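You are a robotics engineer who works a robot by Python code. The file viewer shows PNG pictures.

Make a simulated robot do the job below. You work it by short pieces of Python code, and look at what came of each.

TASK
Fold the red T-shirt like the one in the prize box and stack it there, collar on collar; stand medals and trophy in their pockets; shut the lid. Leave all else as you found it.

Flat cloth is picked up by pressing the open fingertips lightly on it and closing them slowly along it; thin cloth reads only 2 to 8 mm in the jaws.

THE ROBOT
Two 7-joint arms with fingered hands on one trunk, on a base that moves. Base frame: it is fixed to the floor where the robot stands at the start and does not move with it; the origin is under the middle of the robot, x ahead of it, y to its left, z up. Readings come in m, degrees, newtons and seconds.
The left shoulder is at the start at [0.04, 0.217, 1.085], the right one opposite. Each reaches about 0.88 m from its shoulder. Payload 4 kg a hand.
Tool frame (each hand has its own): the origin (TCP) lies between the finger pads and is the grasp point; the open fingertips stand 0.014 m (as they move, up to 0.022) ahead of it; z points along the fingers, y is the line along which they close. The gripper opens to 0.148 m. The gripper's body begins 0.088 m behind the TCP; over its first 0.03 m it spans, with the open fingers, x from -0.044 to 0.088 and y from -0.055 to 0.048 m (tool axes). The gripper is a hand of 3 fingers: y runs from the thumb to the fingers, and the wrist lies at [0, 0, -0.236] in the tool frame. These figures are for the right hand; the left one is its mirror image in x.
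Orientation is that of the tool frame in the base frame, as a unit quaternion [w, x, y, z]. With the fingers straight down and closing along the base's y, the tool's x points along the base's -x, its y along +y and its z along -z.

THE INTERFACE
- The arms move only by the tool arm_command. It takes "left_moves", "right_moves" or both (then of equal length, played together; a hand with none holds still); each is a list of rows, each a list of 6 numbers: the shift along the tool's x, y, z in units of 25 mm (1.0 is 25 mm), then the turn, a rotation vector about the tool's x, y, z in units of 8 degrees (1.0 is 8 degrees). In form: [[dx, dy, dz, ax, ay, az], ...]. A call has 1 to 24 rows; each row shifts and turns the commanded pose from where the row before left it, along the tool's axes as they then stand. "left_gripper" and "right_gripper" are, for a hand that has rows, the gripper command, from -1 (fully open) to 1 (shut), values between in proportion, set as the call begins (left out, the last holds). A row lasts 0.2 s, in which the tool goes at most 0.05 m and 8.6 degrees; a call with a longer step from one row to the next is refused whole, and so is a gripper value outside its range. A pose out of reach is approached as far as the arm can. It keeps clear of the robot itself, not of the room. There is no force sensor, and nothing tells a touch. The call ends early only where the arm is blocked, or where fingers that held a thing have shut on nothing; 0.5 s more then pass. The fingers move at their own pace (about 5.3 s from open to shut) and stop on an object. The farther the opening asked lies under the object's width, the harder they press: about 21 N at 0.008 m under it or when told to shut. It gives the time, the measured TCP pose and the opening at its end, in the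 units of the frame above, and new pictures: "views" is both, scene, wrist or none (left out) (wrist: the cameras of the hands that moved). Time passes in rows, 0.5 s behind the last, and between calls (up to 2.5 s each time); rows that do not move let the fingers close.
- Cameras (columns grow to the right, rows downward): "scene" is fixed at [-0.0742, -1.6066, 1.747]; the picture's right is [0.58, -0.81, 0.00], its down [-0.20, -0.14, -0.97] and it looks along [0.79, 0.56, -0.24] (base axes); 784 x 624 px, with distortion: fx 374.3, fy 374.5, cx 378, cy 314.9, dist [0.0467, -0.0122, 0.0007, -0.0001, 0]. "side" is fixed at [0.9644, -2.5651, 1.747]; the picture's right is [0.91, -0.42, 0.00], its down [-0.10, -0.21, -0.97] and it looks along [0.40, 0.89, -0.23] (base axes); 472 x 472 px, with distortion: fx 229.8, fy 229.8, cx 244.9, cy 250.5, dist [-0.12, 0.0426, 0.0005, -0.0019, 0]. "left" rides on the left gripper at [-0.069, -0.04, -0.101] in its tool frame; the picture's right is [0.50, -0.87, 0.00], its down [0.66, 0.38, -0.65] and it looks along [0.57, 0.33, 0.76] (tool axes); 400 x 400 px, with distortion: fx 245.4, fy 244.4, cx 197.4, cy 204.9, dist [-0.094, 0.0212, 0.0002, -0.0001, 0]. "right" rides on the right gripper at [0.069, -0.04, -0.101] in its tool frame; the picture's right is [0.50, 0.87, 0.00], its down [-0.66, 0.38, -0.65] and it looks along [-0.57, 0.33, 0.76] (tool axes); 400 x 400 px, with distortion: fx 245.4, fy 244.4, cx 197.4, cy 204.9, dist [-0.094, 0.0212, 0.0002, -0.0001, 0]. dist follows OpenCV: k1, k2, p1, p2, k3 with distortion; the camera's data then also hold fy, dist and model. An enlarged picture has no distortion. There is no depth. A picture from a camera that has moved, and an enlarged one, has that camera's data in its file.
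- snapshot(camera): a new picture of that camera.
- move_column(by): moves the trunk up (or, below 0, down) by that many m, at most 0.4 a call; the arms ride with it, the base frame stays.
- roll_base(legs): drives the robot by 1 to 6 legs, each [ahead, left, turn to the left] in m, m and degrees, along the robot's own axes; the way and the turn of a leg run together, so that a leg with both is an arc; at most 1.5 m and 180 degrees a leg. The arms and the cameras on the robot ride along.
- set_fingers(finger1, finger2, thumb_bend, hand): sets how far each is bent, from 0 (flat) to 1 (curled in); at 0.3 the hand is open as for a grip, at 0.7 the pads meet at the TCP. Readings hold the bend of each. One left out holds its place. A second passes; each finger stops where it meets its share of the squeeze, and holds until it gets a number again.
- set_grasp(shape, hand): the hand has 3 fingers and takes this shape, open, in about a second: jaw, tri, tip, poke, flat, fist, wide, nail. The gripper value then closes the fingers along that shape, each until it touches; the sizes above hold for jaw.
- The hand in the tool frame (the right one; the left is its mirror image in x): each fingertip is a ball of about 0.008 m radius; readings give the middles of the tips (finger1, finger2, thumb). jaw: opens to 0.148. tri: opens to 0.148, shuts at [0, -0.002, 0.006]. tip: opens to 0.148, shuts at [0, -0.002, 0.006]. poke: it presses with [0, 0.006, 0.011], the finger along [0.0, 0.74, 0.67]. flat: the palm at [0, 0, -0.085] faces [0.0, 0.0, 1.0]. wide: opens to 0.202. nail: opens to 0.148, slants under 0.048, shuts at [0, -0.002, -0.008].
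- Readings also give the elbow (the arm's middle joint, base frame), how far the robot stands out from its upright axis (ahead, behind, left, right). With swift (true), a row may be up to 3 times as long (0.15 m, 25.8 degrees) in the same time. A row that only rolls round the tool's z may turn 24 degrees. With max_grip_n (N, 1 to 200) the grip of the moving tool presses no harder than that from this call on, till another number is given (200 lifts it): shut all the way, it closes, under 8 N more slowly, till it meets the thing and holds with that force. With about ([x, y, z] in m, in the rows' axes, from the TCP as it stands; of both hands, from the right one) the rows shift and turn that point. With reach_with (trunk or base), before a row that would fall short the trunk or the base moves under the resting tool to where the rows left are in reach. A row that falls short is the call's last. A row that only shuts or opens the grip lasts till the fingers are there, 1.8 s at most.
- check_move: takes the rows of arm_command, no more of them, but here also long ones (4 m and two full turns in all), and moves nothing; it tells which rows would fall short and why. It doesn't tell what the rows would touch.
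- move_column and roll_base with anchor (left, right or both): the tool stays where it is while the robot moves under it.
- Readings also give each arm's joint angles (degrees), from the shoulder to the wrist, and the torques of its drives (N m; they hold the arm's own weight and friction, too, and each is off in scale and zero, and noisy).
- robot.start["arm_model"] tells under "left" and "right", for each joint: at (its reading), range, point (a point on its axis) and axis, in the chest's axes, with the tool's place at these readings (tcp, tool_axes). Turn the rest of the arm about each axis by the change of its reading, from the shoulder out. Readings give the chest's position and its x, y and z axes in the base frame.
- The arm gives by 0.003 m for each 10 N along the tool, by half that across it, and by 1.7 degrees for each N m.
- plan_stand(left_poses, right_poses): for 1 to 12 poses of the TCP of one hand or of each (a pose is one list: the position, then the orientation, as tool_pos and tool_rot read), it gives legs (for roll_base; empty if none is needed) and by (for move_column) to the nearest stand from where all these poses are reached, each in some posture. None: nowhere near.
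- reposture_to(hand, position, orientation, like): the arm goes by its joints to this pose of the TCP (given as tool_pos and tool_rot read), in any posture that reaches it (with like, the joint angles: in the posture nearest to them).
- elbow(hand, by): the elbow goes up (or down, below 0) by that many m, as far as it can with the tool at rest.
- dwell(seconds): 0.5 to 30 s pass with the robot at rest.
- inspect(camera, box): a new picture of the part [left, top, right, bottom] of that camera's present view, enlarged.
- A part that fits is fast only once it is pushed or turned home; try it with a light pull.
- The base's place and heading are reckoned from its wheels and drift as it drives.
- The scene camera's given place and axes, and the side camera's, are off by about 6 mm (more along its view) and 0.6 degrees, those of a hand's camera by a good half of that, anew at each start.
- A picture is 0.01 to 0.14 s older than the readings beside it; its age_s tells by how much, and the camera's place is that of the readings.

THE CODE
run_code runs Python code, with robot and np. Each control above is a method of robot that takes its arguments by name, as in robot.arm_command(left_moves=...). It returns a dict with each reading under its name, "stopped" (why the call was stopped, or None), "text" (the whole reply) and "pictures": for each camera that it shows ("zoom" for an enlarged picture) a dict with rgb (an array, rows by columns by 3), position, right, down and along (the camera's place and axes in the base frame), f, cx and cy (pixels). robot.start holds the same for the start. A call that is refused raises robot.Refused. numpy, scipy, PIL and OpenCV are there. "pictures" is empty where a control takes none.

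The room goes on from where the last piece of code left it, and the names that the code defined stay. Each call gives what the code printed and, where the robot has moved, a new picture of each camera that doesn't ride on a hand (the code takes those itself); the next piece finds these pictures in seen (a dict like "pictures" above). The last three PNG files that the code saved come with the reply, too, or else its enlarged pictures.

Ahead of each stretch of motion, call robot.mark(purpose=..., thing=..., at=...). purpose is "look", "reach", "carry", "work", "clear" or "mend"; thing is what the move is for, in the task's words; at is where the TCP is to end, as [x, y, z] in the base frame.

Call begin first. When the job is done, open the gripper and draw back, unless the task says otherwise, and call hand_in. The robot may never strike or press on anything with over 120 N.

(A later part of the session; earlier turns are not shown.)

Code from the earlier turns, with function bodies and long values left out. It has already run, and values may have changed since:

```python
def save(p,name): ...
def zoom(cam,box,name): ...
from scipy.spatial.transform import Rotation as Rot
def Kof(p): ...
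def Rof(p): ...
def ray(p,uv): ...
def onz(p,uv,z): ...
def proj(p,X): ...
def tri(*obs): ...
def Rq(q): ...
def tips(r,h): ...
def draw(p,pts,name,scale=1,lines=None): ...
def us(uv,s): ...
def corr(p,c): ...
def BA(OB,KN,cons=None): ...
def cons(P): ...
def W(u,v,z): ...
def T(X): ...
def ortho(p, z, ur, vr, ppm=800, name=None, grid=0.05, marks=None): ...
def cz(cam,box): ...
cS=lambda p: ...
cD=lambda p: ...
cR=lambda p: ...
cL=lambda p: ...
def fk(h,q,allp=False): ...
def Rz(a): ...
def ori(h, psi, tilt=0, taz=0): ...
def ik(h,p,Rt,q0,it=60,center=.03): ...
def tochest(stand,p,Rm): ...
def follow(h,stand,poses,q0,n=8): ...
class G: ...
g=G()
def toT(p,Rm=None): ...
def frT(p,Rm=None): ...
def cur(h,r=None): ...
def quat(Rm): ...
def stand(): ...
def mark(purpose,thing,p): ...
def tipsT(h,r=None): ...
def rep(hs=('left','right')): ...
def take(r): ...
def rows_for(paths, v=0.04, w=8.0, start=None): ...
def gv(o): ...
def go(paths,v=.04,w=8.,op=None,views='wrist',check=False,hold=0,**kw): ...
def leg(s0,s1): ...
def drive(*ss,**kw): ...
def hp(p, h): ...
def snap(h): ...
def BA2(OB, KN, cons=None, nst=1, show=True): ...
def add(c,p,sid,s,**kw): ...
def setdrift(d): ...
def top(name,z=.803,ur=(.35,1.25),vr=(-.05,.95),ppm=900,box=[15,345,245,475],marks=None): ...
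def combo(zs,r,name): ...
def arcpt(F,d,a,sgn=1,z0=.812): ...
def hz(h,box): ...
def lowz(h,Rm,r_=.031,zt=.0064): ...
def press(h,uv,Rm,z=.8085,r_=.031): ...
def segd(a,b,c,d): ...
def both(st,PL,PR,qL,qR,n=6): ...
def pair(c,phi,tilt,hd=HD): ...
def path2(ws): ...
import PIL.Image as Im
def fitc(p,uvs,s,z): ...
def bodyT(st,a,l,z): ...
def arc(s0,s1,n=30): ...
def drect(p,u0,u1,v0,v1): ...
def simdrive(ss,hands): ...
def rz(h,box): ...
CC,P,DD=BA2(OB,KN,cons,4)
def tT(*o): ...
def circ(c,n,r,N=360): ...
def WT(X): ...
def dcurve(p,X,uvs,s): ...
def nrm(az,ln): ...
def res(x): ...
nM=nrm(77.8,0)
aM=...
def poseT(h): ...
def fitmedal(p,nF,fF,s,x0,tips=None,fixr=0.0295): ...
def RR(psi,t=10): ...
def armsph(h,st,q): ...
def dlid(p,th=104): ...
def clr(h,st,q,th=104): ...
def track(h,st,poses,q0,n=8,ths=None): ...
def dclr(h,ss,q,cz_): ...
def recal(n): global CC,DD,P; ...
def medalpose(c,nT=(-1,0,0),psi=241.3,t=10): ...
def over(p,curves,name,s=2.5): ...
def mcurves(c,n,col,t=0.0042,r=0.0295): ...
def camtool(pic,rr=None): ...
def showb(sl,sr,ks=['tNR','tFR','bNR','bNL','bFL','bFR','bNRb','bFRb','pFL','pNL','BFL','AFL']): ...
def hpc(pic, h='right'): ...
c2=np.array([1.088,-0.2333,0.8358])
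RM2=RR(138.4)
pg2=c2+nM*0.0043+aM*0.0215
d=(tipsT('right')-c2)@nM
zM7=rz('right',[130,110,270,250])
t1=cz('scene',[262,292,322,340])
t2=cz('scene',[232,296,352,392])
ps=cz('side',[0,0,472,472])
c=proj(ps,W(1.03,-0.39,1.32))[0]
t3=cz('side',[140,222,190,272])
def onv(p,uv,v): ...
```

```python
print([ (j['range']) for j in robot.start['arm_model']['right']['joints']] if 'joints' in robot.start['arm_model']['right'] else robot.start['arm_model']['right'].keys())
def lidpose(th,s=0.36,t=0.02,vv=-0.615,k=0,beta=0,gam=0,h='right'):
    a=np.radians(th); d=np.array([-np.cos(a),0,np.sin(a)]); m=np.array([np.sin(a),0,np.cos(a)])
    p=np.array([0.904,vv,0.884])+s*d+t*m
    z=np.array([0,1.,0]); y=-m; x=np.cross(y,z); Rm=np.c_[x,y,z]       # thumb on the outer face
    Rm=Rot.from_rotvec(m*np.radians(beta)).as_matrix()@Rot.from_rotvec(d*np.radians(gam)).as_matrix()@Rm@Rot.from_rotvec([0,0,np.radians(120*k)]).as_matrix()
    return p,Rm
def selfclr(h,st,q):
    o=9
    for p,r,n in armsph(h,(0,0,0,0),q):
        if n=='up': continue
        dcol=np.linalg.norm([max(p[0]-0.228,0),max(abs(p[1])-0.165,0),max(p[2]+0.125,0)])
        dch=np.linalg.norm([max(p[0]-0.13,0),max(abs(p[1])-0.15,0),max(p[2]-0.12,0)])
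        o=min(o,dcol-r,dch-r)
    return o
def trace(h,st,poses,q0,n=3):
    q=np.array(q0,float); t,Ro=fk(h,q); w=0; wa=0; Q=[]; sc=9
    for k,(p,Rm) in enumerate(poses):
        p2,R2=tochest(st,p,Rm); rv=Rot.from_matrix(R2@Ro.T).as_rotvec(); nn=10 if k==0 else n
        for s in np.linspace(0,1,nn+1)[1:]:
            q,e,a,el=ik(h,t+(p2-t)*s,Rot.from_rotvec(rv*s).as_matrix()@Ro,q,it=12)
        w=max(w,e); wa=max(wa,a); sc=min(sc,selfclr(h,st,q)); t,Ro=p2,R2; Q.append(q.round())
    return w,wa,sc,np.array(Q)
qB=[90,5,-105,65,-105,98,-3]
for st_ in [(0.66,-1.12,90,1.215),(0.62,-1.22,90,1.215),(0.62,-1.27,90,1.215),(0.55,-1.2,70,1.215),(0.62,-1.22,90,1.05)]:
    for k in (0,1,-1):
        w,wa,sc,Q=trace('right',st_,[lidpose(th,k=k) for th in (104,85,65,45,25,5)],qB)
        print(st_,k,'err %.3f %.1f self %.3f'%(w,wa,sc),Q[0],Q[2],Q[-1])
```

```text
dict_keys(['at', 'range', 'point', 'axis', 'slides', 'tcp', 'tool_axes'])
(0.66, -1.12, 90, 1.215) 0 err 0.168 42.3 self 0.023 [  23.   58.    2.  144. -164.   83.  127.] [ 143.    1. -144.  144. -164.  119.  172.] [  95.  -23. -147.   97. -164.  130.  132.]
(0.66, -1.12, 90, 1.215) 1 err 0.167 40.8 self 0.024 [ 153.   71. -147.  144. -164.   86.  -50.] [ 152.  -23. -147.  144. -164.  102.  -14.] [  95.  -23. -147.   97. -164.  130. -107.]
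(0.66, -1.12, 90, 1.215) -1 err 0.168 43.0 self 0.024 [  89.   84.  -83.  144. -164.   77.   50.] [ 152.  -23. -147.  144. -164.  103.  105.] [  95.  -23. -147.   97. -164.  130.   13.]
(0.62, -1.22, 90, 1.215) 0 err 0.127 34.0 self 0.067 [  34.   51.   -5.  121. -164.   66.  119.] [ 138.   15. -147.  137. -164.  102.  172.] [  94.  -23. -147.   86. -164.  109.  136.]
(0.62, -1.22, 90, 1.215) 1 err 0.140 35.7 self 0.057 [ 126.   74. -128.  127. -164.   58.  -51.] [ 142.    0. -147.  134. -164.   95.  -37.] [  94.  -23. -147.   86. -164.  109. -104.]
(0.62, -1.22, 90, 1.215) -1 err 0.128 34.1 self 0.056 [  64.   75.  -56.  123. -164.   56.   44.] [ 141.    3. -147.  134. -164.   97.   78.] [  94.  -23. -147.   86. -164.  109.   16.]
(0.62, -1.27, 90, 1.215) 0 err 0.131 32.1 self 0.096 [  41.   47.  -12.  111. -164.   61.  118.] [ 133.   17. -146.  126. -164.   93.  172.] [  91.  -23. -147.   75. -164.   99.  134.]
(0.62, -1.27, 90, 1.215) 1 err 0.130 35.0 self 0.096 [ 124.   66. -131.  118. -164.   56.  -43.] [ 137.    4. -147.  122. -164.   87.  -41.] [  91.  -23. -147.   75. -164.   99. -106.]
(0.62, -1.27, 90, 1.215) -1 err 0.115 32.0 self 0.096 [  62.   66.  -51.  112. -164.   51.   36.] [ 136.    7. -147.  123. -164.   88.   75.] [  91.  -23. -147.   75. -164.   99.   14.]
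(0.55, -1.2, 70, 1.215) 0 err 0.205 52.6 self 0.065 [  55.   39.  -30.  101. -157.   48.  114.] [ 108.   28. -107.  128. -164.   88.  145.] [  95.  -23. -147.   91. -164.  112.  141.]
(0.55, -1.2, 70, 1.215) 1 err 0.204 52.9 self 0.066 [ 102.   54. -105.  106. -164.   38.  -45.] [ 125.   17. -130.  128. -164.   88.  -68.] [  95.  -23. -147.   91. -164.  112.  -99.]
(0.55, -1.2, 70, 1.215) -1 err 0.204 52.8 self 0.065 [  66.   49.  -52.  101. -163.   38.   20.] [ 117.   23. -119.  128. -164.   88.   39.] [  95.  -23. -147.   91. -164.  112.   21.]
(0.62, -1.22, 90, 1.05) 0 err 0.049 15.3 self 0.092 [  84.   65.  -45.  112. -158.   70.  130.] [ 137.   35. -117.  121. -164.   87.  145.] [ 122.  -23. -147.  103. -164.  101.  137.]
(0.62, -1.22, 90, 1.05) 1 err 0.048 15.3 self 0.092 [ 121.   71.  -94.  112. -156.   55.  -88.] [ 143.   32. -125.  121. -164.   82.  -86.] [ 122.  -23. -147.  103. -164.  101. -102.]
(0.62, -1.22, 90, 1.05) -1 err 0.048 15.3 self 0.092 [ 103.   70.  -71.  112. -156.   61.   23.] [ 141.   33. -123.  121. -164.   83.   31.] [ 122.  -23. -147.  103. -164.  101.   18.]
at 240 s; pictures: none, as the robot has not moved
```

```python
print(np.array(robot.start['arm_model']['right']['range']))
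qC=[90,60,-88,125,-118,80,60]
for st_ in [(0.40,-1.19,90,1.215),(0.35,-1.19,90,1.215),(0.40,-1.24,90,1.215),(0.42,-1.22,100,1.215),(0.35,-1.15,75,1.215),(0.40,-1.21,90,1.10)]:
    for k,be in ((-1,0),(-1,20),(-1,-20)):
        w,wa,sc,Q=trace('right',st_,[lidpose(th,k=k,beta=be) for th in (104,85,65,45,25,4)],qC)
        print(st_,k,be,'err %.3f %.1f self %.3f'%(w,wa,sc),Q[0],Q[2],Q[-1])
print(lidpose(0,beta=20)[1][:,2])
```

```text
[[ -66.  170.]
 [ -23.  147.]
 [-147.  147.]
 [   2.  144.]
 [-164.  164.]
 [-164.  164.]
 [-172.  172.]]
(0.4, -1.19, 90, 1.215) -1 0 err 0.180 50.0 self -0.037 [  62.   91.  -61.   91. -109.    2.    2.] [  38.   68.  -25.  131. -164.   65.  -11.] [ 104.  -23. -147.  122. -164.  115.   47.]
(0.4, -1.19, 90, 1.215) -1 20 err 0.255 86.7 self -0.060 [  89.   93.  -98.  121. -164.   51.  103.] [  82.   84.  -90.  144. -164.   74.   31.] [ 106.  -23. -147.  130. -164.  118.   64.]
(0.4, -1.19, 90, 1.215) -1 -20 err 0.140 25.0 self 0.001 [ 78.  85. -60.  81. -91.  45. -42.] [  89.   70.  -73.  128. -164.   87.  -12.] [ 100.  -23. -147.  110. -164.  119.   27.]
(0.35, -1.19, 90, 1.215) -1 0 err 0.219 62.1 self -0.060 [ 67.  89. -65.  79. -18.  13. -95.] [  26.   70.  -11.  124. -164.   52.  -13.] [ 105.  -23. -147.  131. -164.  118.   49.]
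(0.35, -1.19, 90, 1.215) -1 20 err 0.220 88.7 self -0.060 [ 129.   92. -137.  110. -164.   43.  120.] [ 121.   90. -130.  143. -164.   61.   38.] [ 106.  -23. -147.  136. -164.  120.   72.]
(0.35, -1.19, 90, 1.215) -1 -20 err 0.182 29.8 self -0.018 [ 79.  83. -58.  68. -83.  52. -59.] [  79.   76.  -61.  123. -164.   77.  -17.] [ 102.  -22. -147.  117. -164.  117.   35.]
(0.4, -1.24, 90, 1.215) -1 0 err 0.194 44.4 self -0.007 [ 75.  82. -70.  81. -77.   6. -34.] [  39.   54.  -18.  120. -164.   64.  -29.] [ 105.  -23. -147.  116. -164.  107.   44.]
(0.4, -1.24, 90, 1.215) -1 20 err 0.000 0.0 self 0.044 [  26.   62.   -4.   81. -157.   -1.   23.] [  27.   30.    9.  111. -147.   36.  -70.] [  12.   14.  -14.   98. -154.   18. -134.]
(0.4, -1.24, 90, 1.215) -1 -20 err 0.131 25.5 self 0.060 [ 83.  77. -62.  71. -92.  48. -46.] [  94.   65.  -80.  117. -164.   80.  -10.] [  98.  -18. -147.  100. -164.  112.   21.]
(0.42, -1.22, 100, 1.215) -1 0 err 0.222 56.3 self -0.053 [  93.  102.  -90.   94. -130.    4.   21.] [ 104.   88. -101.  137. -164.   69.   14.] [ 105.  -23. -147.  127. -164.  116.   50.]
(0.42, -1.22, 100, 1.215) -1 20 err 0.335 31.4 self 0.203 [ 169.  119. -144.   95. -145.    5.    8.] [ 170.  133. -147.  126. -164.   34.  -35.] [ 170.  147. -147.  134. -164.   41. -134.]
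(0.42, -1.22, 100, 1.215) -1 -20 err 0.146 24.8 self 0.032 [ 73.  98. -59.  85. -86.  40. -38.] [  75.   78.  -55.  130. -164.   94.  -17.] [  99.  -14. -147.  110. -164.  121.   25.]
(0.35, -1.15, 75, 1.215) -1 0 err 0.222 59.2 self -0.028 [ 66.  68. -52.  76. -65.  21. -62.] [  45.   50.  -25.  121. -164.   57.  -31.] [ 104.  -23. -147.  120. -164.  116.   45.]
(0.35, -1.15, 75, 1.215) -1 20 err 0.000 0.0 self 0.031 [  53.   64.  -45.   77. -123.  -15.    9.] [  30.   33.   -4.  112. -137.   31.  -68.] [  12.   19.  -28.  104. -148.   16. -133.]
(0.35, -1.15, 75, 1.215) -1 -20 err 0.105 32.7 self 0.001 [ 86.  65. -64.  64. -84.  52. -60.] [  90.   59.  -76.  120. -164.   74.  -12.] [ 100.  -23. -147.  107. -164.  117.   28.]
(0.4, -1.21, 90, 1.1) -1 0 err 0.152 33.7 self -0.023 [ 84.  83. -58.  83. -99.  30. -27.] [  81.   70.  -54.  121. -164.   67.  -14.] [ 122.  -23. -147.  132. -164.  108.   48.]
(0.4, -1.21, 90, 1.1) -1 20 err 0.022 7.0 self 0.027 [  37.   77.  -14.   88. -164.    8.   40.] [  39.   44.    2.  118. -159.   50.  -49.] [  14.    9.   -5.  120. -164.   49. -137.]
(0.4, -1.21, 90, 1.1) -1 -20 err 0.106 17.0 self 0.034 [ 103.   74.  -63.   66. -105.   69.  -49.] [ 112.   64.  -80.  114. -157.   89.  -23.] [ 116.  -19. -147.  118. -164.  113.   24.]
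[-0.342   0.9397  0.    ]
at 240 s; pictures: none, as the robot has not moved
```

```python
HU,HZ=0.904,0.884
def tabpose(th,dl=0,lam=20,s=0.4595,t=0.029,vv=-0.405,off=0.0043):
    a=np.radians(th); d=np.array([-np.cos(a),0,np.sin(a)]); m=np.array([np.sin(a),0,np.cos(a)])
    pin=np.array([HU,vv,HZ])+s*d+t*m                       # point between the pads
    R90=Rot.from_rotvec([np.radians(lam),0,0]).as_matrix()@ori('left',60)   # lid upright: single finger on the inner side, leaning to +v
    Ry=Rot.from_rotvec([0,np.radians(th-90-dl),0]).as_matrix(); Rm=Ry@R90
    mm=Ry@np.array([1.,0,0])
    return pin-0.006*Rm[:,2]+off*mm,Rm
print(tabpose(104),tabpose(0)[0],tabpose(0)[1][:,2],tabpose(0,-20)[1][:,2])
qL=g.r['left_joint angles']; ths=[104,90,70,50,30,15,0]
for st_ in [(0.86,-0.925,90,1.215),(0.86,-0.925,90,1.27),(0.82,-0.935,80,1.25),(0.90,-0.935,100,1.25),(0.88,-0.925,90,1.25)]:
    for d0,d1,lam in ((0,0,20),(14,-15,20),(14,-15,30),(20,-25,25)):
        w,wa,sc,Q=trace('left',st_,[tabpose(th,d1+(d0-d1)*th/104,lam) for th in ths],qL)
        print(st_,(d0,d1,lam),'err %.3f %.1f self %.3f'%(w,wa,sc),Q[0],Q[3],Q[-1])
```

```text
(array([ 1.0488, -0.4071,  1.3273]), array([[ 0.0827,  0.9703, -0.2273],
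       [ 0.9397,  0.    ,  0.342 ],
       [ 0.3319, -0.2419, -0.9118]])) [ 0.4389 -0.4071  0.9173] [ 0.9397  0.342  -0.    ] [ 0.883   0.342  -0.3214]
(0.86, -0.925, 90, 1.215) (0, 0, 20) err 0.089 10.6 self 0.116 [ 136.  -23. -114.   26. -100.  126.   94.] [110.  58. -77.  96. -89.  90. 114.] [ 53.  42. -67.   3. -65. 143.   5.]
(0.86, -0.925, 90, 1.215) (14, -15, 20) err 0.098 9.8 self 0.119 [ 131.  -23. -106.   13. -104.  127.   91.] [110.  58. -78.  96. -90.  91. 114.] [ 49.  58. -65.  40. -51. 103.  31.]
(0.86, -0.925, 90, 1.215) (14, -15, 30) err 0.015 1.4 self 0.116 [ 134.  -23. -100.   37. -105.  111.  114.] [107.  62. -73. 106. -98.  83. 127.] [ 39.  65. -59.  58. -35.  79.  39.]
(0.86, -0.925, 90, 1.215) (20, -25, 25) err 0.000 0.0 self 0.119 [ 133.  -22.  -98.   36. -102.  110.  115.] [110.  59. -77. 101. -95.  88. 120.] [ 46.  67. -63.  61. -46.  78.  44.]
(0.86, -0.925, 90, 1.27) (0, 0, 20) err 0.223 48.0 self 0.144 [ 117.  -23. -130.    2. -125.  158.   48.] [  84.   57.  -50.  101. -105.   99.  115.] [ 50.  40. -58.   2. -68. 137.   7.]
(0.86, -0.925, 90, 1.27) (14, -15, 20) err 0.030 2.9 self 0.122 [ 128.  -23. -102.   33. -103.  115.  110.] [103.  61. -77. 101. -91.  84. 117.] [ 51.  44. -69.  11. -61. 123.  11.]
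(0.86, -0.925, 90, 1.27) (14, -15, 30) err 0.000 0.0 self 0.128 [ 130.  -20.  -98.   53. -109.  105.  128.] [  97.   64.  -70.  112. -101.   77.  130.] [ 37.  58. -57.  46. -39.  86.  31.]
(0.86, -0.925, 90, 1.27) (20, -25, 25) err 0.000 0.0 self 0.137 [ 128.  -17.  -95.   53. -105.  103.  129.] [102.  62. -75. 107. -97.  82. 123.] [ 42.  61. -62.  51. -47.  82.  36.]
(0.82, -0.935, 80, 1.25) (0, 0, 20) err 0.139 43.8 self 0.132 [ 125.  -23. -129.    2. -104.  138.   79.] [  85.   65.  -47.  108. -107.  101.  123.] [ 31.  56. -53.  29. -44. 118.  17.]
(0.82, -0.935, 80, 1.25) (14, -15, 20) err 0.049 4.8 self 0.125 [ 126.  -23. -108.   16. -107.  124.   99.] [105.  69. -74. 108. -95.  88. 125.] [ 34.  69. -66.  53. -30.  89.  27.]
(0.82, -0.935, 80, 1.25) (14, -15, 30) err 0.000 0.0 self 0.133 [ 130.  -18. -103.   45. -110.  110.  124.] [ 100.   72.  -68.  118. -105.   83.  137.] [ 30.  76. -71.  67.  -7.  71.  22.]
(0.82, -0.935, 80, 1.25) (20, -25, 25) err 0.000 0.0 self 0.142 [ 128.  -15.  -99.   46. -106.  108.  126.] [ 105.   69.  -72.  113. -102.   88.  131.] [ 34.  78. -69.  70. -21.  65.  33.]
(0.9, -0.935, 100, 1.25) (0, 0, 20) err 0.247 66.8 self 0.133 [ 123.  -23. -122.    2. -119.  150.   53.] [ 118.   13. -147.    3. -125.  164.  -46.] [ 62.  34. -64.   2. -65. 131.  16.]
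(0.9, -0.935, 100, 1.25) (14, -15, 20) err 0.118 11.4 self 0.119 [ 130.  -23. -101.   19. -101.  118.   95.] [106.  47. -81.  84. -85.  87. 102.] [ 61.  41. -68.  21. -62. 111.  26.]
(0.9, -0.935, 100, 1.25) (14, -15, 30) err 0.027 2.6 self 0.117 [ 132.  -23.  -96.   44. -105.  104.  118.] [102.  52. -76.  96. -93.  77. 116.] [ 60.  34. -68.   2. -62. 118.  15.]
(0.9, -0.935, 100, 1.25) (20, -25, 25) err 0.010 1.2 self 0.119 [ 130.  -23.  -94.   41. -100.  103.  117.] [105.  49. -80.  91. -90.  83. 109.] [ 64.  34. -74.   3. -67. 117.  14.]
(0.88, -0.925, 90, 1.25) (0, 0, 20) err 0.134 13.8 self 0.123 [ 129.  -23. -114.   13. -112.  135.   81.] [105.  62. -77.  98. -89.  88. 112.] [ 52.  42. -63.   2. -65. 139.   7.]
(0.88, -0.925, 90, 1.25) (14, -15, 20) err 0.006 0.9 self 0.120 [ 130.  -23. -102.   35. -101.  116.  108.] [106.  62. -78.  98. -90.  88. 112.] [ 55.  44. -72.   6. -64. 130.   7.]
(0.88, -0.925, 90, 1.25) (14, -15, 30) err 0.000 0.0 self 0.134 [ 132.  -17.  -98.   55. -108.  106.  127.] [101.  65. -71. 108. -98.  80. 125.] [ 39.  59. -59.  43. -40.  90.  31.]
(0.88, -0.925, 90, 1.25) (20, -25, 25) err 0.000 0.0 self 0.141 [ 130.  -14.  -95.   54. -104.  104.  127.] [105.  63. -76. 103. -95.  86. 118.] [ 45.  62. -63.  48. -49.  87.  35.]
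at 240 s; pictures: none, as the robot has not moved
```

```python
st=stand(); p1=pg2+nM*0.0003
back=[(p1+[0,0,0.024],RM2),(p1+[0.004,-0.002,0.05],RM2),((1.113,-0.38,0.96),RR(145)),((1.13,-0.585,0.99),RR(165))]
q=track('right',st,back,g.r['right_joint angles'])
slotB=np.array([0.632,-0.5807])
phB,RhB=medalpose((slotB[0],slotB[1],0.905))
for P2 in [(0.56,-1.10,90),(0.60,-1.11,90),(0.63,-1.12,90)]:
    ss=[tuple(st[:3]),(0.90,-1.15,95),P2]; print(P2); dclr('right',ss,q,1.215)
    track('right',P2+(1.215,),[((0.70,-0.66,0.99),RR(215)),(phB+[0.006,-0.006,0.035],RhB),(phB-[0,0,0.045],RhB)],q)
```

```text
right [ 1.093 -0.23   0.881] [  82.   21.  -97.   27. -101.   89.   59.] err 0.000 lid (np.float64(0.066), 'fore')
   right [ 1.097 -0.232  0.907] [  85.   24.  -98.   33. -102.   90.   62.] err 0.000 lid (np.float64(0.064), 'fore')
   right [ 1.113 -0.38   0.96 ] [  91.   51.  -97.   94. -111.   91.   90.] err 0.000 lid (np.float64(0.065), 'fore')
   right [ 1.13  -0.585  0.99 ] [  87.   69.  -85.  138. -116.  100.   93.] err 0.000 lid (np.float64(0.069), 'fore')
(0.56, -1.1, 90)
   drive right [(np.float64(0.076), 'fore'), (np.float64(0.093), 'hand')]
   right [ 0.7  -0.66  0.99] [  99.   35. -102.  105. -104.   97.   32.] err 0.000 lid (np.float64(0.06), 'up')
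   right [ 0.633 -0.584  0.961] [  98.   16. -109.   78. -101.   98.   -4.] err 0.000 lid (np.float64(0.057), 'up')
   right [ 0.627 -0.578  0.881] [  89.   13. -109.   72. -104.   93.   -3.] err 0.000 lid (np.float64(0.097), 'up')
(0.6, -1.11, 90)
   drive right [(np.float64(0.076), 'fore'), (np.float64(0.097), 'hand')]
   right [ 0.7  -0.66  0.99] [  99.   29. -102.  101. -102.   96.   35.] err 0.000 lid (np.float64(0.051), 'up')
   right [ 0.633 -0.584  0.961] [  97.    9. -109.   70.  -99.   99.   -5.] err 0.000 lid (np.float64(0.05), 'up')
   right [ 0.627 -0.578  0.881] [  88.    6. -109.   64. -103.   94.   -5.] err 0.000 lid (np.float64(0.101), 'up')
(0.63, -1.12, 90)
   drive right [(np.float64(0.076), 'fore'), (np.float64(0.103), 'hand')]
   right [ 0.7  -0.66  0.99] [  99.   24. -103.   96. -101.   95.   35.] err 0.000 lid (np.float64(0.049), 'up')
   right [ 0.633 -0.584  0.961] [  96.    4. -109.   62.  -99.  101.   -7.] err 0.000 lid (np.float64(0.05), 'up')
   right [ 0.627 -0.578  0.881] [  87.    1. -108.   55. -103.   96.   -8.] err 0.000 lid (np.float64(0.109), 'up')
at 240 s; pictures: none, as the robot has not moved
```

```python
mark('carry','medal',(0.627,-0.578,0.926))
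go({'right':back[:2]},v=[.007,.015],views='none'); rep(('right',))
sR12=snap('right'); Im.fromarray(sR12['rgb']).resize((960,960),Im.LANCZOS).save('b.png')
s12=hpc(sR12)
```

```text
right rows 6 err mm [-0.2  0.8 -0.2] deg [ 0.1 -0.1  0.1]
t 241.7 stopped None stand [ 0.9324 -0.9412 99.7978  1.2151]
  right [ 1.0964 -0.2308  0.9068] zax [-0.169  0.036 -0.985] open 0.0053 q [83.6, 28.6, -91.3, 43.2, -109.8, 91.7, 67.3] tau [22.0, 0.75, 5.58, 0.6, 0.3, 0.07, 0.0]
at 242 s; pictures: scene, side, b.png
```

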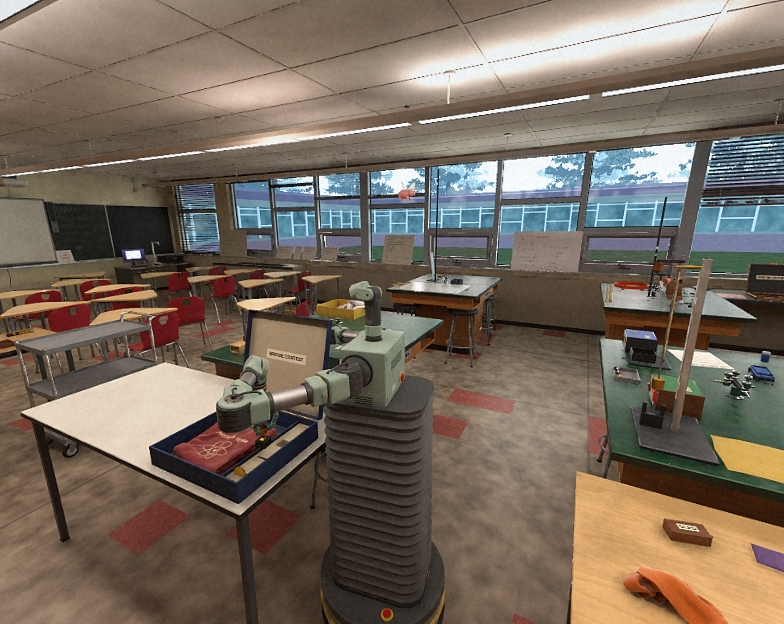

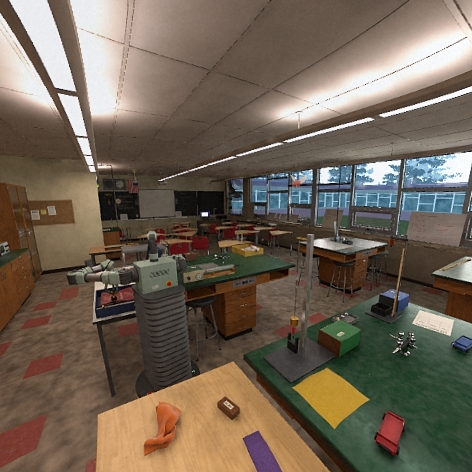

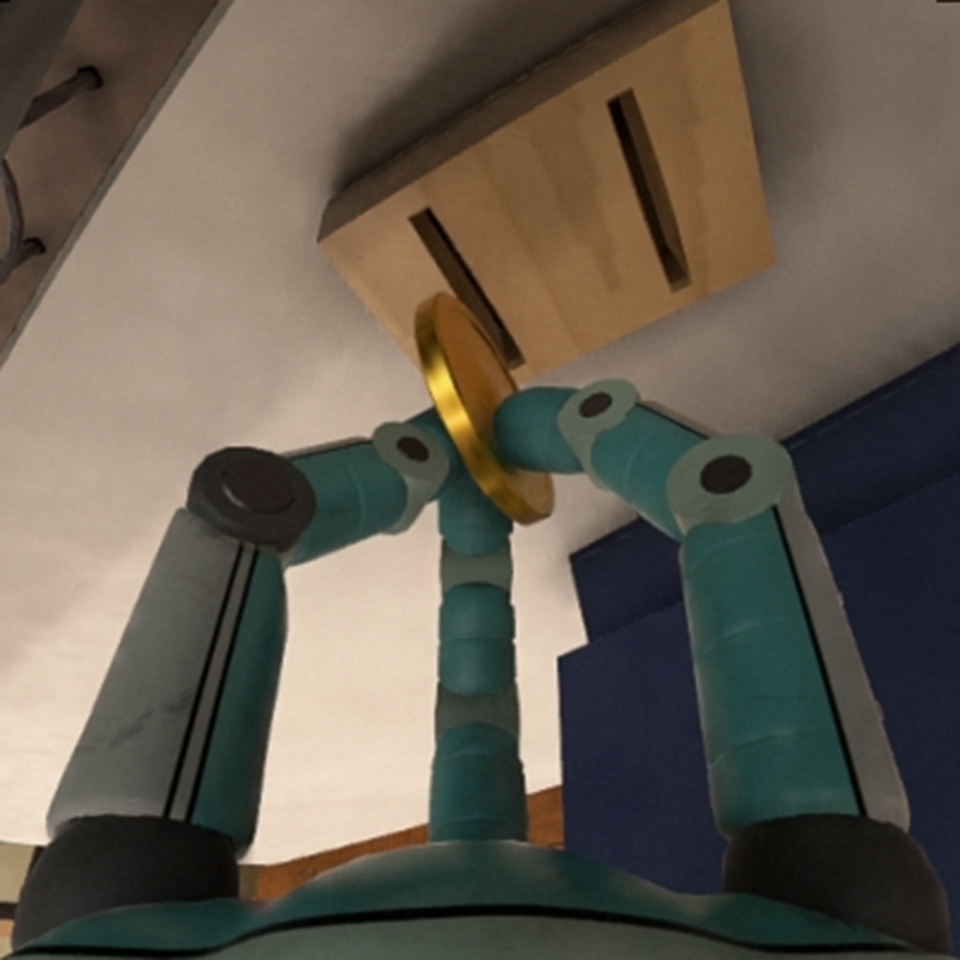

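```python
print([T(onz(s12,us(uv,2.4),0.829)).round(4).tolist()[:2] for uv in [(317,240),(774,264)]])
zM8=rz('right',[130,110,270,250]); Im.fromarray(zM8['rgb']).resize((1000,1000),Im.LANCZOS).save('c.png'); m8=hpc(zM8); p8,R8=cur('right'); tips8=tipsT('right')
go({'right':back[2:]},v=[.03,.04],views='none')
st=stand(); ss=[tuple(st[:3]),(0.90,-1.15,95),(0.59,-1.11,90)]
dclr('right',ss,g.r['right_joint angles'],1.215)
drive(*ss[1:])
sL13=snap('left'); sR13=snap('right'); showb(sL13,sR13)
```

```text
[[1.1341, -0.213], [1.03, -0.3121]]
right rows 12 err mm [0.3 0.8 0.2] deg [ 0.  -0.1 -0.1]
   drive right [(np.float64(0.079), 'fore'), (np.float64(0.109), 'hand')]
t 249.7 stopped None stand [ 0.5914 -1.0997 90.0978  1.2165]
  left [ 0.3359 -0.7211  0.9992] zax [ 0.003  0.    -1.   ] open 0.0353 q [88.9, 57.4, -84.3, 129.3, -125.8, 115.1, 132.6] tau [16.0, -1.19, 6.13, 1.33, -0.01, 0.33, -0.03]
  right [ 0.8478 -0.7851  0.9901] zax [-0.171 -0.015 -0.985] open 0.0053 q [90.7, 70.2, -89.1, 140.8, -114.7, 98.2, 95.3] tau [9.49, -0.22, 6.71, 0.11, 0.29, -0.08, -0.08]
left {'tNR': [354.0, 361.0], 'bNR': [311.0, 520.0], 'bNL': [557.0, 831.0], 'bFL': [213.0, 866.0], 'bNRb': [341.0, 429.0], 'pFL': [45.0, 653.0], 'pNL': [87.0, 643.0], 'BFL': [177.0, 630.0], 'AFL': [303.0, 598.0]}
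right {'tNR': [525.0, 613.0], 'bNR': [486.0, 694.0], 'bNL': [106.0, 783.0], 'bFR': [4.0, 308.0], 'bNRb': [477.0, 613.0], 'bFRb': [85.0, 210.0], 'pFL': [161.0, 514.0], 'pNL': [217.0, 552.0], 'BFL': [287.0, 610.0], 'AFL': [367.0, 661.0]}
at 250 s; pictures: scene, side, c.png, a.png, b.png
```

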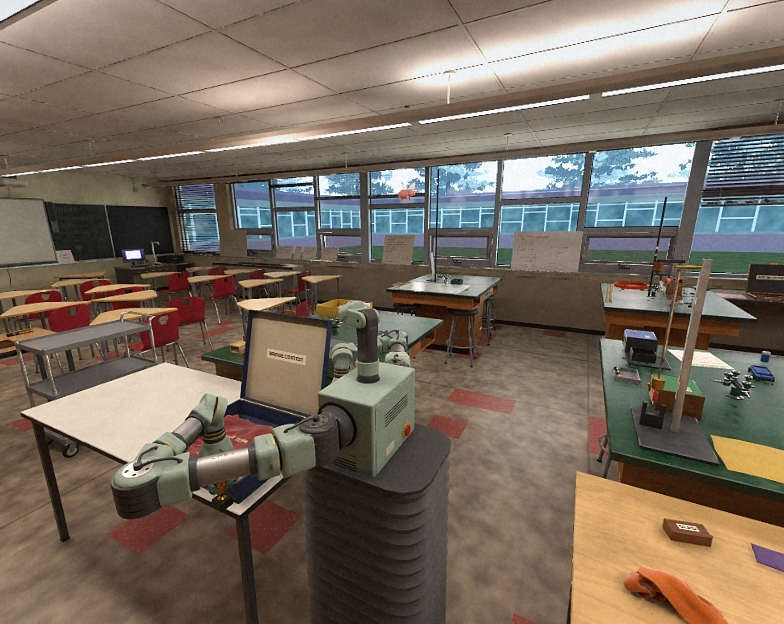

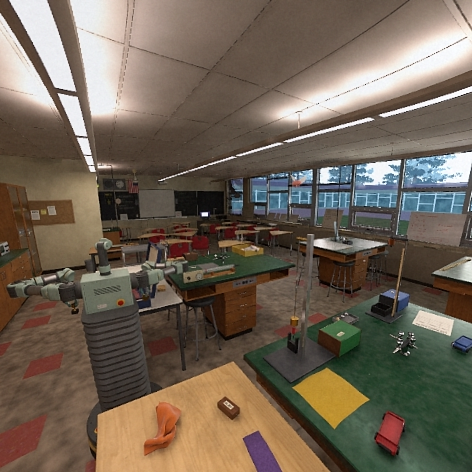

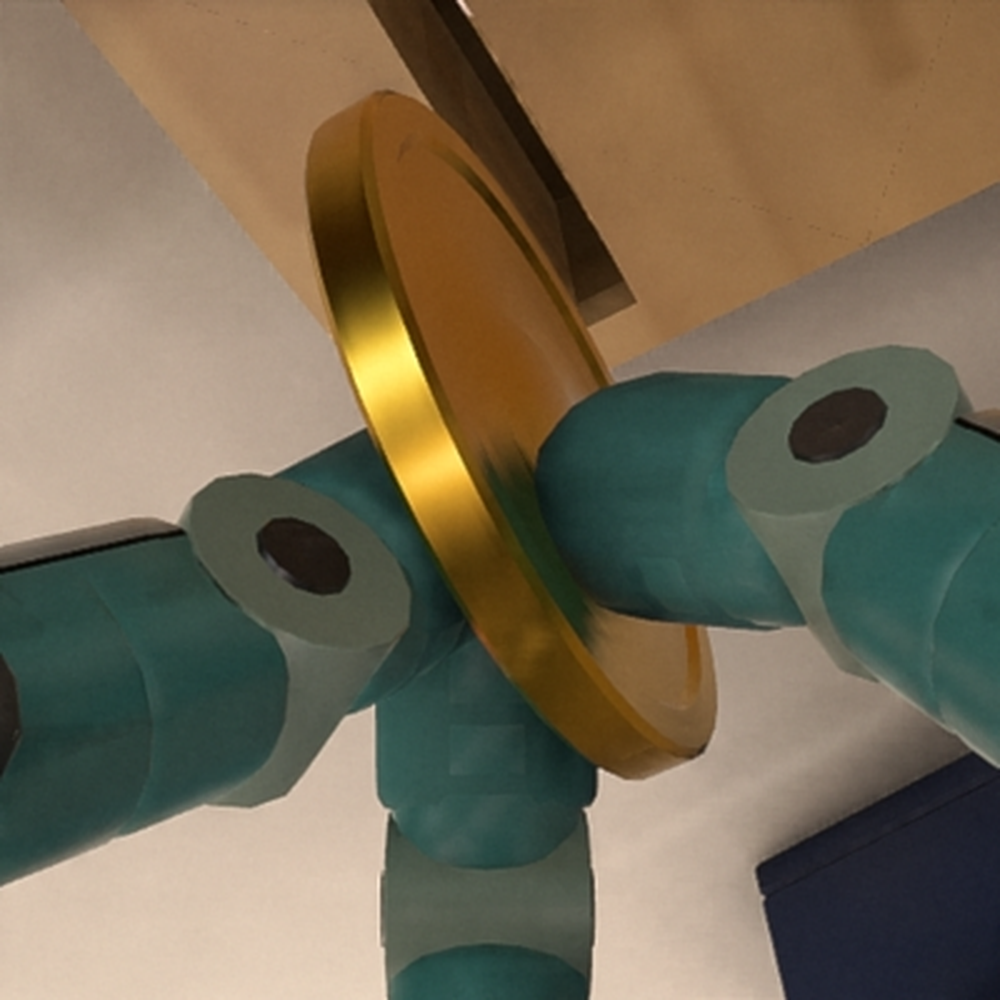

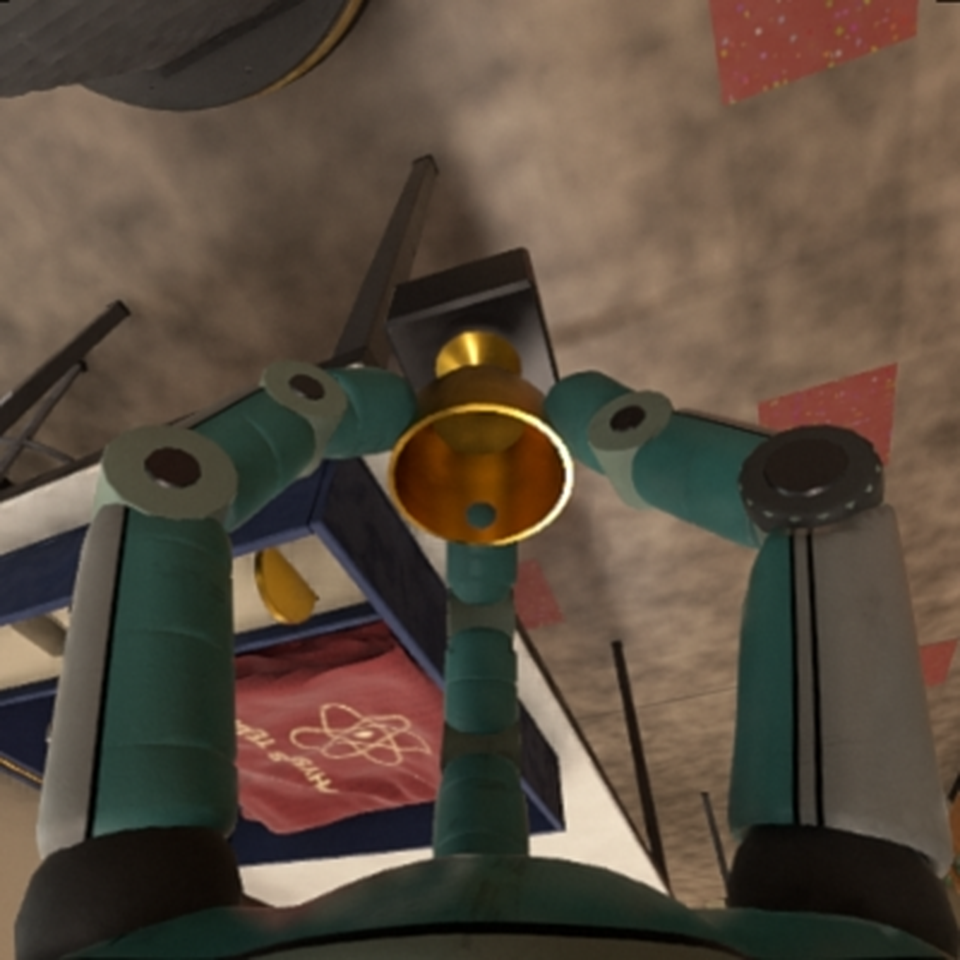

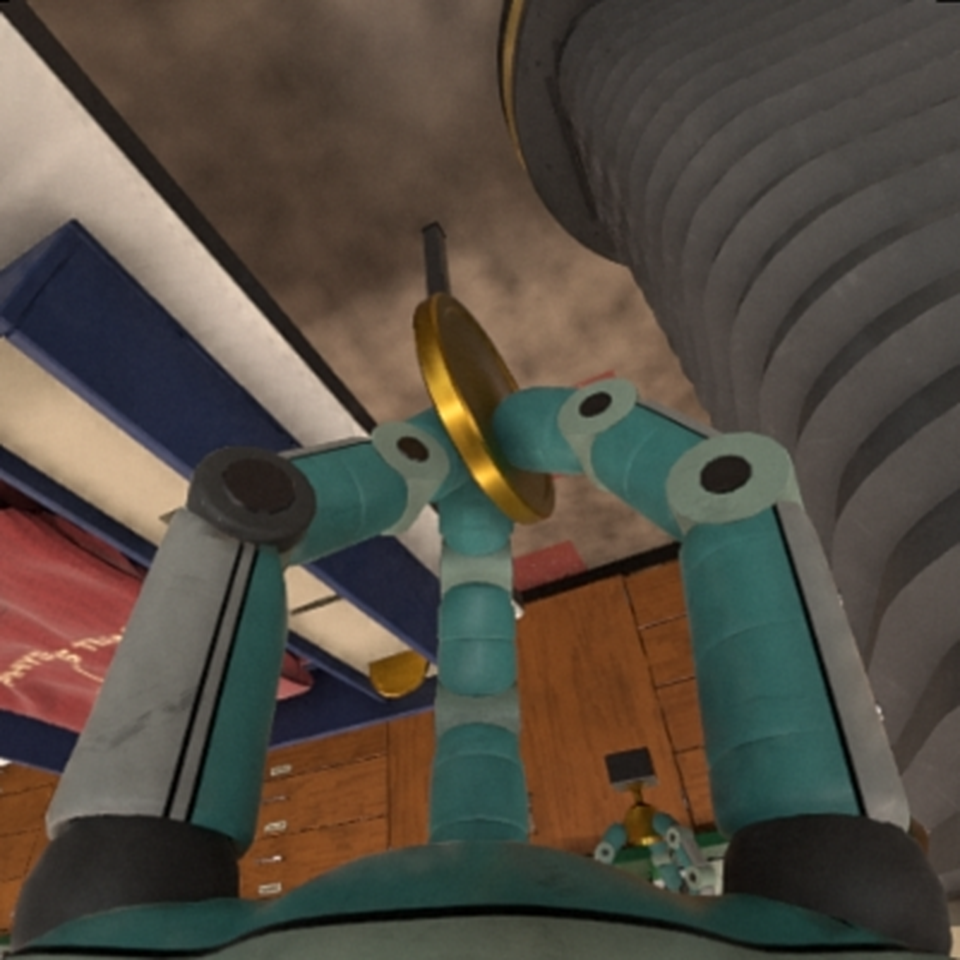

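```python
nF=[(378,92),(360,130),(360,190),(380,280),(415,380),(460,480),(515,585),(575,675),(635,735),(685,757),(712,735),(716,690),(706,628),(612,385),(575,300),(520,212),(465,145),(415,99)]
fF=[(313,135),(305,190),(318,280),(345,370),(385,465),(435,560),(490,645),(550,720),(600,768)]
f=fitmedal(m8,nF,fF,2.5,[1.092,-0.234,0.885,77.8,0,0.0295,0.0045]); print(f.x.round(4),f.fun.round(1))
c_tool=R8.T@(f.x[:3]-p8); n_tool=R8.T@nrm(*f.x[3:5]); print(c_tool,n_tool,(tips8-f.x[:3])@nrm(*f.x[3:5]))
over(m8,mcurves(f.x[:3],nrm(*f.x[3:5]),'lime',f.x[6]),'c.png')
add('L',sL13,8,2.4,bNR=(312,524),bNL=(565,829),pFL=(51,655))
add('R',sR13,8,2.4,bFRb=(75,218),pFL=(159,517),BFL=(289,610))
recal(8)
slotB=np.mean([T(P[k]) for k in ('BFL','BNL','BFR','BNR')],0); print(slotB)
phB,RhB=medalpose((slotB[0],slotB[1],0.905)); print(phB,RhB[:,2])
path=[((0.71,-0.66,0.975),RR(215)),(phB+[0.006,-0.006,0.032],RhB),(phB,RhB)]
track('right',stand(),path,g.r['right_joint angles'])
```

```text
[ 1.093  -0.2358  0.8888 79.3211 -0.5476  0.0295  0.0043] [-0.1 -1.5 -0.5 -0.2 -0.  -0.   0.9  1.4  0.1 -0.8  0.5  0.6  0.1 -2.1  0.6  0.5 -0.3  0.4  0.7  0.4  0.6  0.7  0.2 -0.4 -1.1 -1.2  0.5  0. ]
[0.0052 0.0021 0.0181] [-0.8721 -0.4892  0.0136] [-0.0081  0.0086  0.0082]
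cost 35.367701621777975 big: []
stand [ 0.5847 -1.1014 89.2543  1.2165] drift [-0.0389 -0.0349] 2.35
[ 0.6321 -0.581   0.8515]
[ 0.6267 -0.5786  0.9231] [-0.0136 -0.1734 -0.9848]
   right [ 0.71  -0.66   0.975] [  97.   32. -103.  103. -104.   95.   34.] err 0.000 lid (np.float64(0.052), 'up')
   right [ 0.633 -0.585  0.955] [  96.   12. -108.   75. -100.   97.   -1.] err 0.000 lid (np.float64(0.048), 'up')
   right [ 0.627 -0.579  0.923] [  92.   10. -108.   71. -101.   95.   -2.] err 0.000 lid (np.float64(0.091), 'up')
at 250 s; pictures: c.png
```

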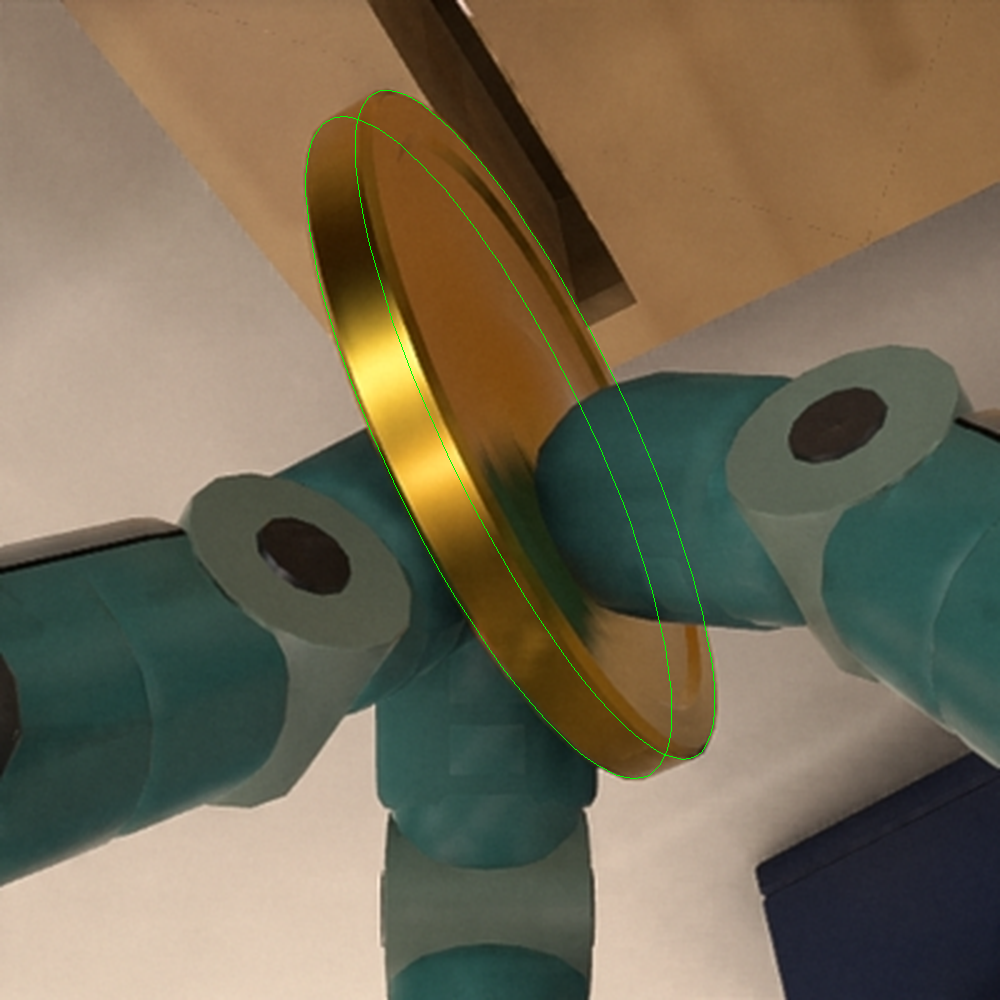

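```python
phB,RhB=medalpose((slotB[0],slotB[1],0.897),t=13)
path=[((0.71,-0.66,0.975),RR(215)),(phB+[0.006,-0.004,0.036],RhB),(phB,RhB)]
mark('carry','medal',phB)
go({'right':path},v=[.03,.025,.013],hold=1,views='none'); rep(('right',))
zS6=rz('right',[135,70,285,220]); Im.fromarray(zS6['rgb']).resize((1000,1000),Im.LANCZOS).save('a.png'); print(camtool(zS6))
sR14=snap('right'); Im.fromarray(sR14['rgb']).resize((960,960),Im.LANCZOS).save('b.png')
```

```text
right rows 17 err mm [-1.4  0.8 -0.5] deg [ 0.   0.1 -0.1]
t 254.0 stopped None stand [ 0.5848 -1.1014 89.2543  1.2165]
  right [ 0.6254 -0.5768  0.9144] zax [-0.016 -0.225 -0.974] open 0.0053 q [89.6, 10.8, -103.7, 69.5, -104.9, 100.0, -4.2] tau [21.05, 0.27, 7.33, -0.08, 0.38, 0.2, -0.09]
(array([ 0.071 , -0.0381, -0.1007]), array([-0.5665,  0.3279,  0.756 ]), array([0.5018, 0.865 , 0.0009]))
at 254 s; pictures: scene, side, a.png, b.png
```

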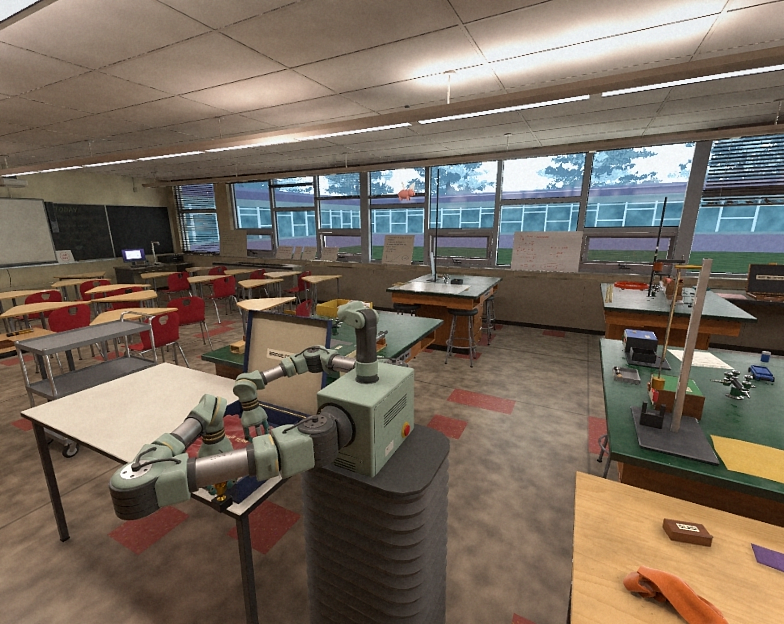

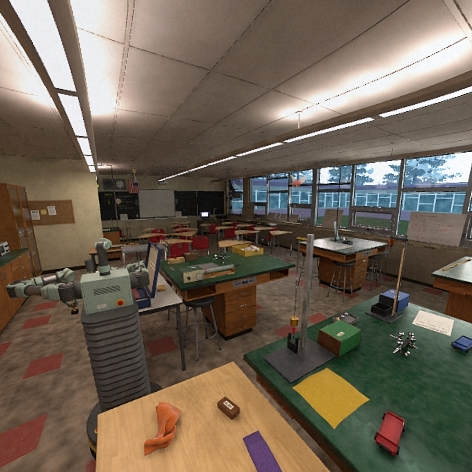

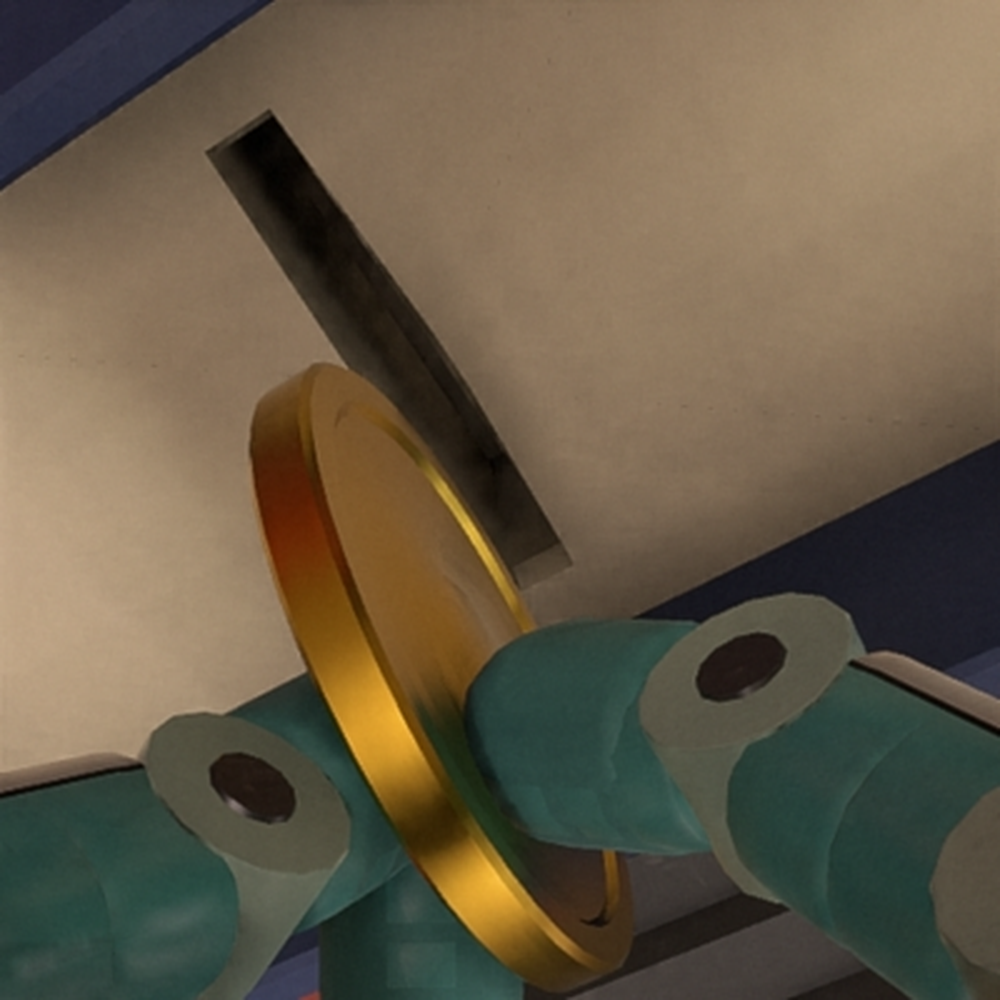

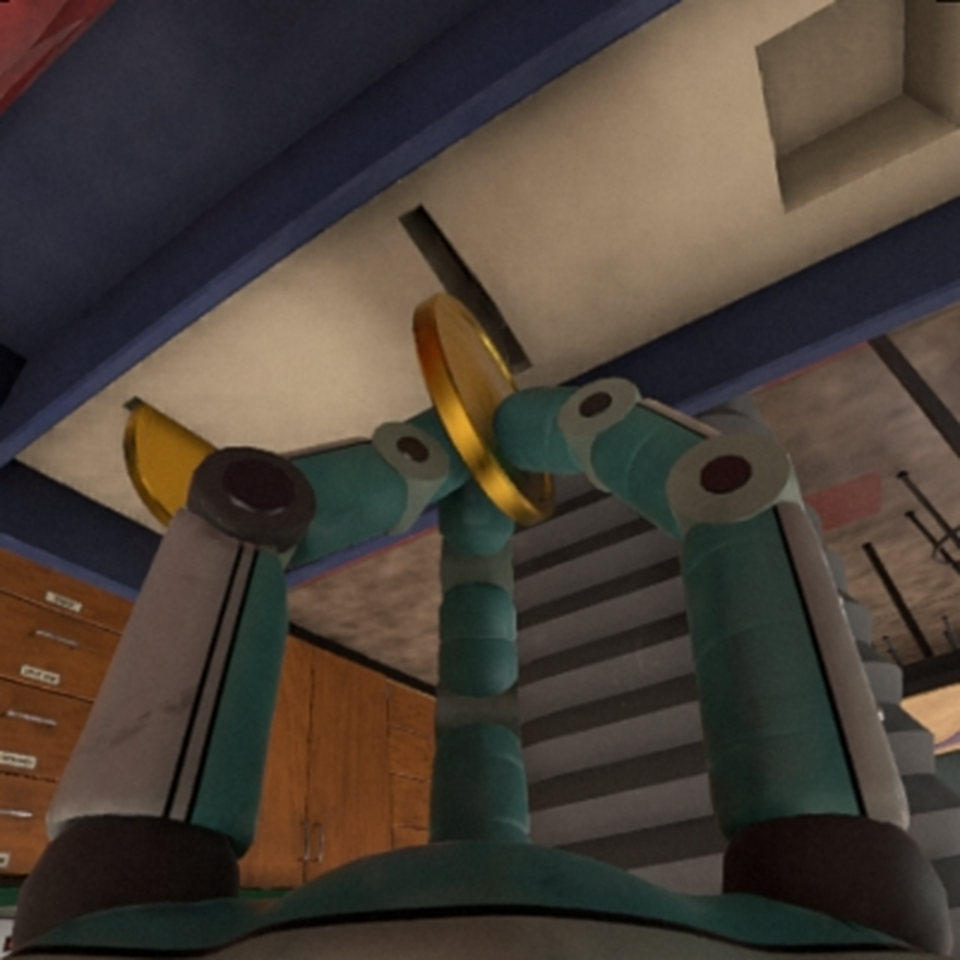

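```python
s6=hpc(zS6); p_,R_=cur('right')
c=np.array([T(onz(s6,us(uv,2.5),0.8523)) for uv in [(271,109),(205,152),(573,566),(520,591)]]); print(c.round(4).tolist(),c.mean(0))
nF=[(318,366),(300,410),(306,480),(333,580),(372,680),(420,780),(480,870),(540,935),(595,970),(625,950),(632,910),(620,855),(535,628),(495,555),(440,470),(385,400),(345,368)]
fF=[(255,410),(250,470),(268,560),(303,660),(350,760),(400,840),(455,915),(510,968)]
for r in (0.0295,0.030):
    f=fitmedal(s6,nF,fF,2.5,[0.632,-0.581,0.897,180,0,r,0.0043],fixr=r); print(f.x.round(4),np.abs(f.fun).max().round(1))
print('pred',(p_+R_@c_tool).round(4),(R_@n_tool).round(4), tipsT('right'))
```

```text
[[0.6346, -0.5475, 0.8523], [0.6272, -0.5474, 0.8523], [0.6339, -0.6129, 0.8523], [0.6268, -0.6127, 0.8523]] [ 0.6306 -0.5801  0.8523]
[  0.6299  -0.5805   0.8959 180.3103   0.5313   0.0295   0.0043] 1.9
[  0.6292  -0.5821   0.8942 180.3103   0.5313   0.03     0.0044] 1.9
pred [ 0.6307 -0.5802  0.8965] [-1.      0.0022  0.0018] [[ 0.6389 -0.5786  0.909 ]
 [ 0.6222 -0.5828  0.9109]
 [ 0.6226 -0.5731  0.9088]]
at 254 s; pictures: none, as the robot has not moved
```

```python
RhB2=Rz(-0.8)@RhB
mark('carry','medal',(0.626,-0.5765,0.876))
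go({'right':[((0.6258,-0.5765,0.899),RhB2)]},v=.007,hold=1,views='none'); rep(('right',))
zS7=rz('right',[135,70,285,220]); Im.fromarray(zS7['rgb']).resize((1000,1000),Im.LANCZOS).save('a.png')
s7=hpc(zS7); f=fitmedal(s7,nF,fF,2.5,[0.632,-0.581,0.88,180,0,0.0297,0.0043],fixr=0.0296); print(f.x.round(4))
over(s7,mcurves(f.x[:3],nrm(*f.x[3:5]),'lime')+[(c[[0,1,3,2,0]],'cyan')],'a.png')
```

```text
right rows 4 err mm [-0.6  0.9  0.2] deg [-0.1  0.1 -0.2]
t 255.2 stopped None stand [ 0.5848 -1.1014 89.2543  1.2165]
  right [ 0.6252 -0.5756  0.8992] zax [-0.019 -0.227 -0.974] open 0.0053 q [88.0, 10.3, -104.0, 68.0, -105.2, 98.9, -3.7] tau [20.22, -0.41, 7.08, 0.35, 0.34, 0.05, -0.05]
[  0.6297  -0.5797   0.8803 179.4629   0.4274   0.0296   0.0043]
at 255 s; pictures: scene, side, a.png
```

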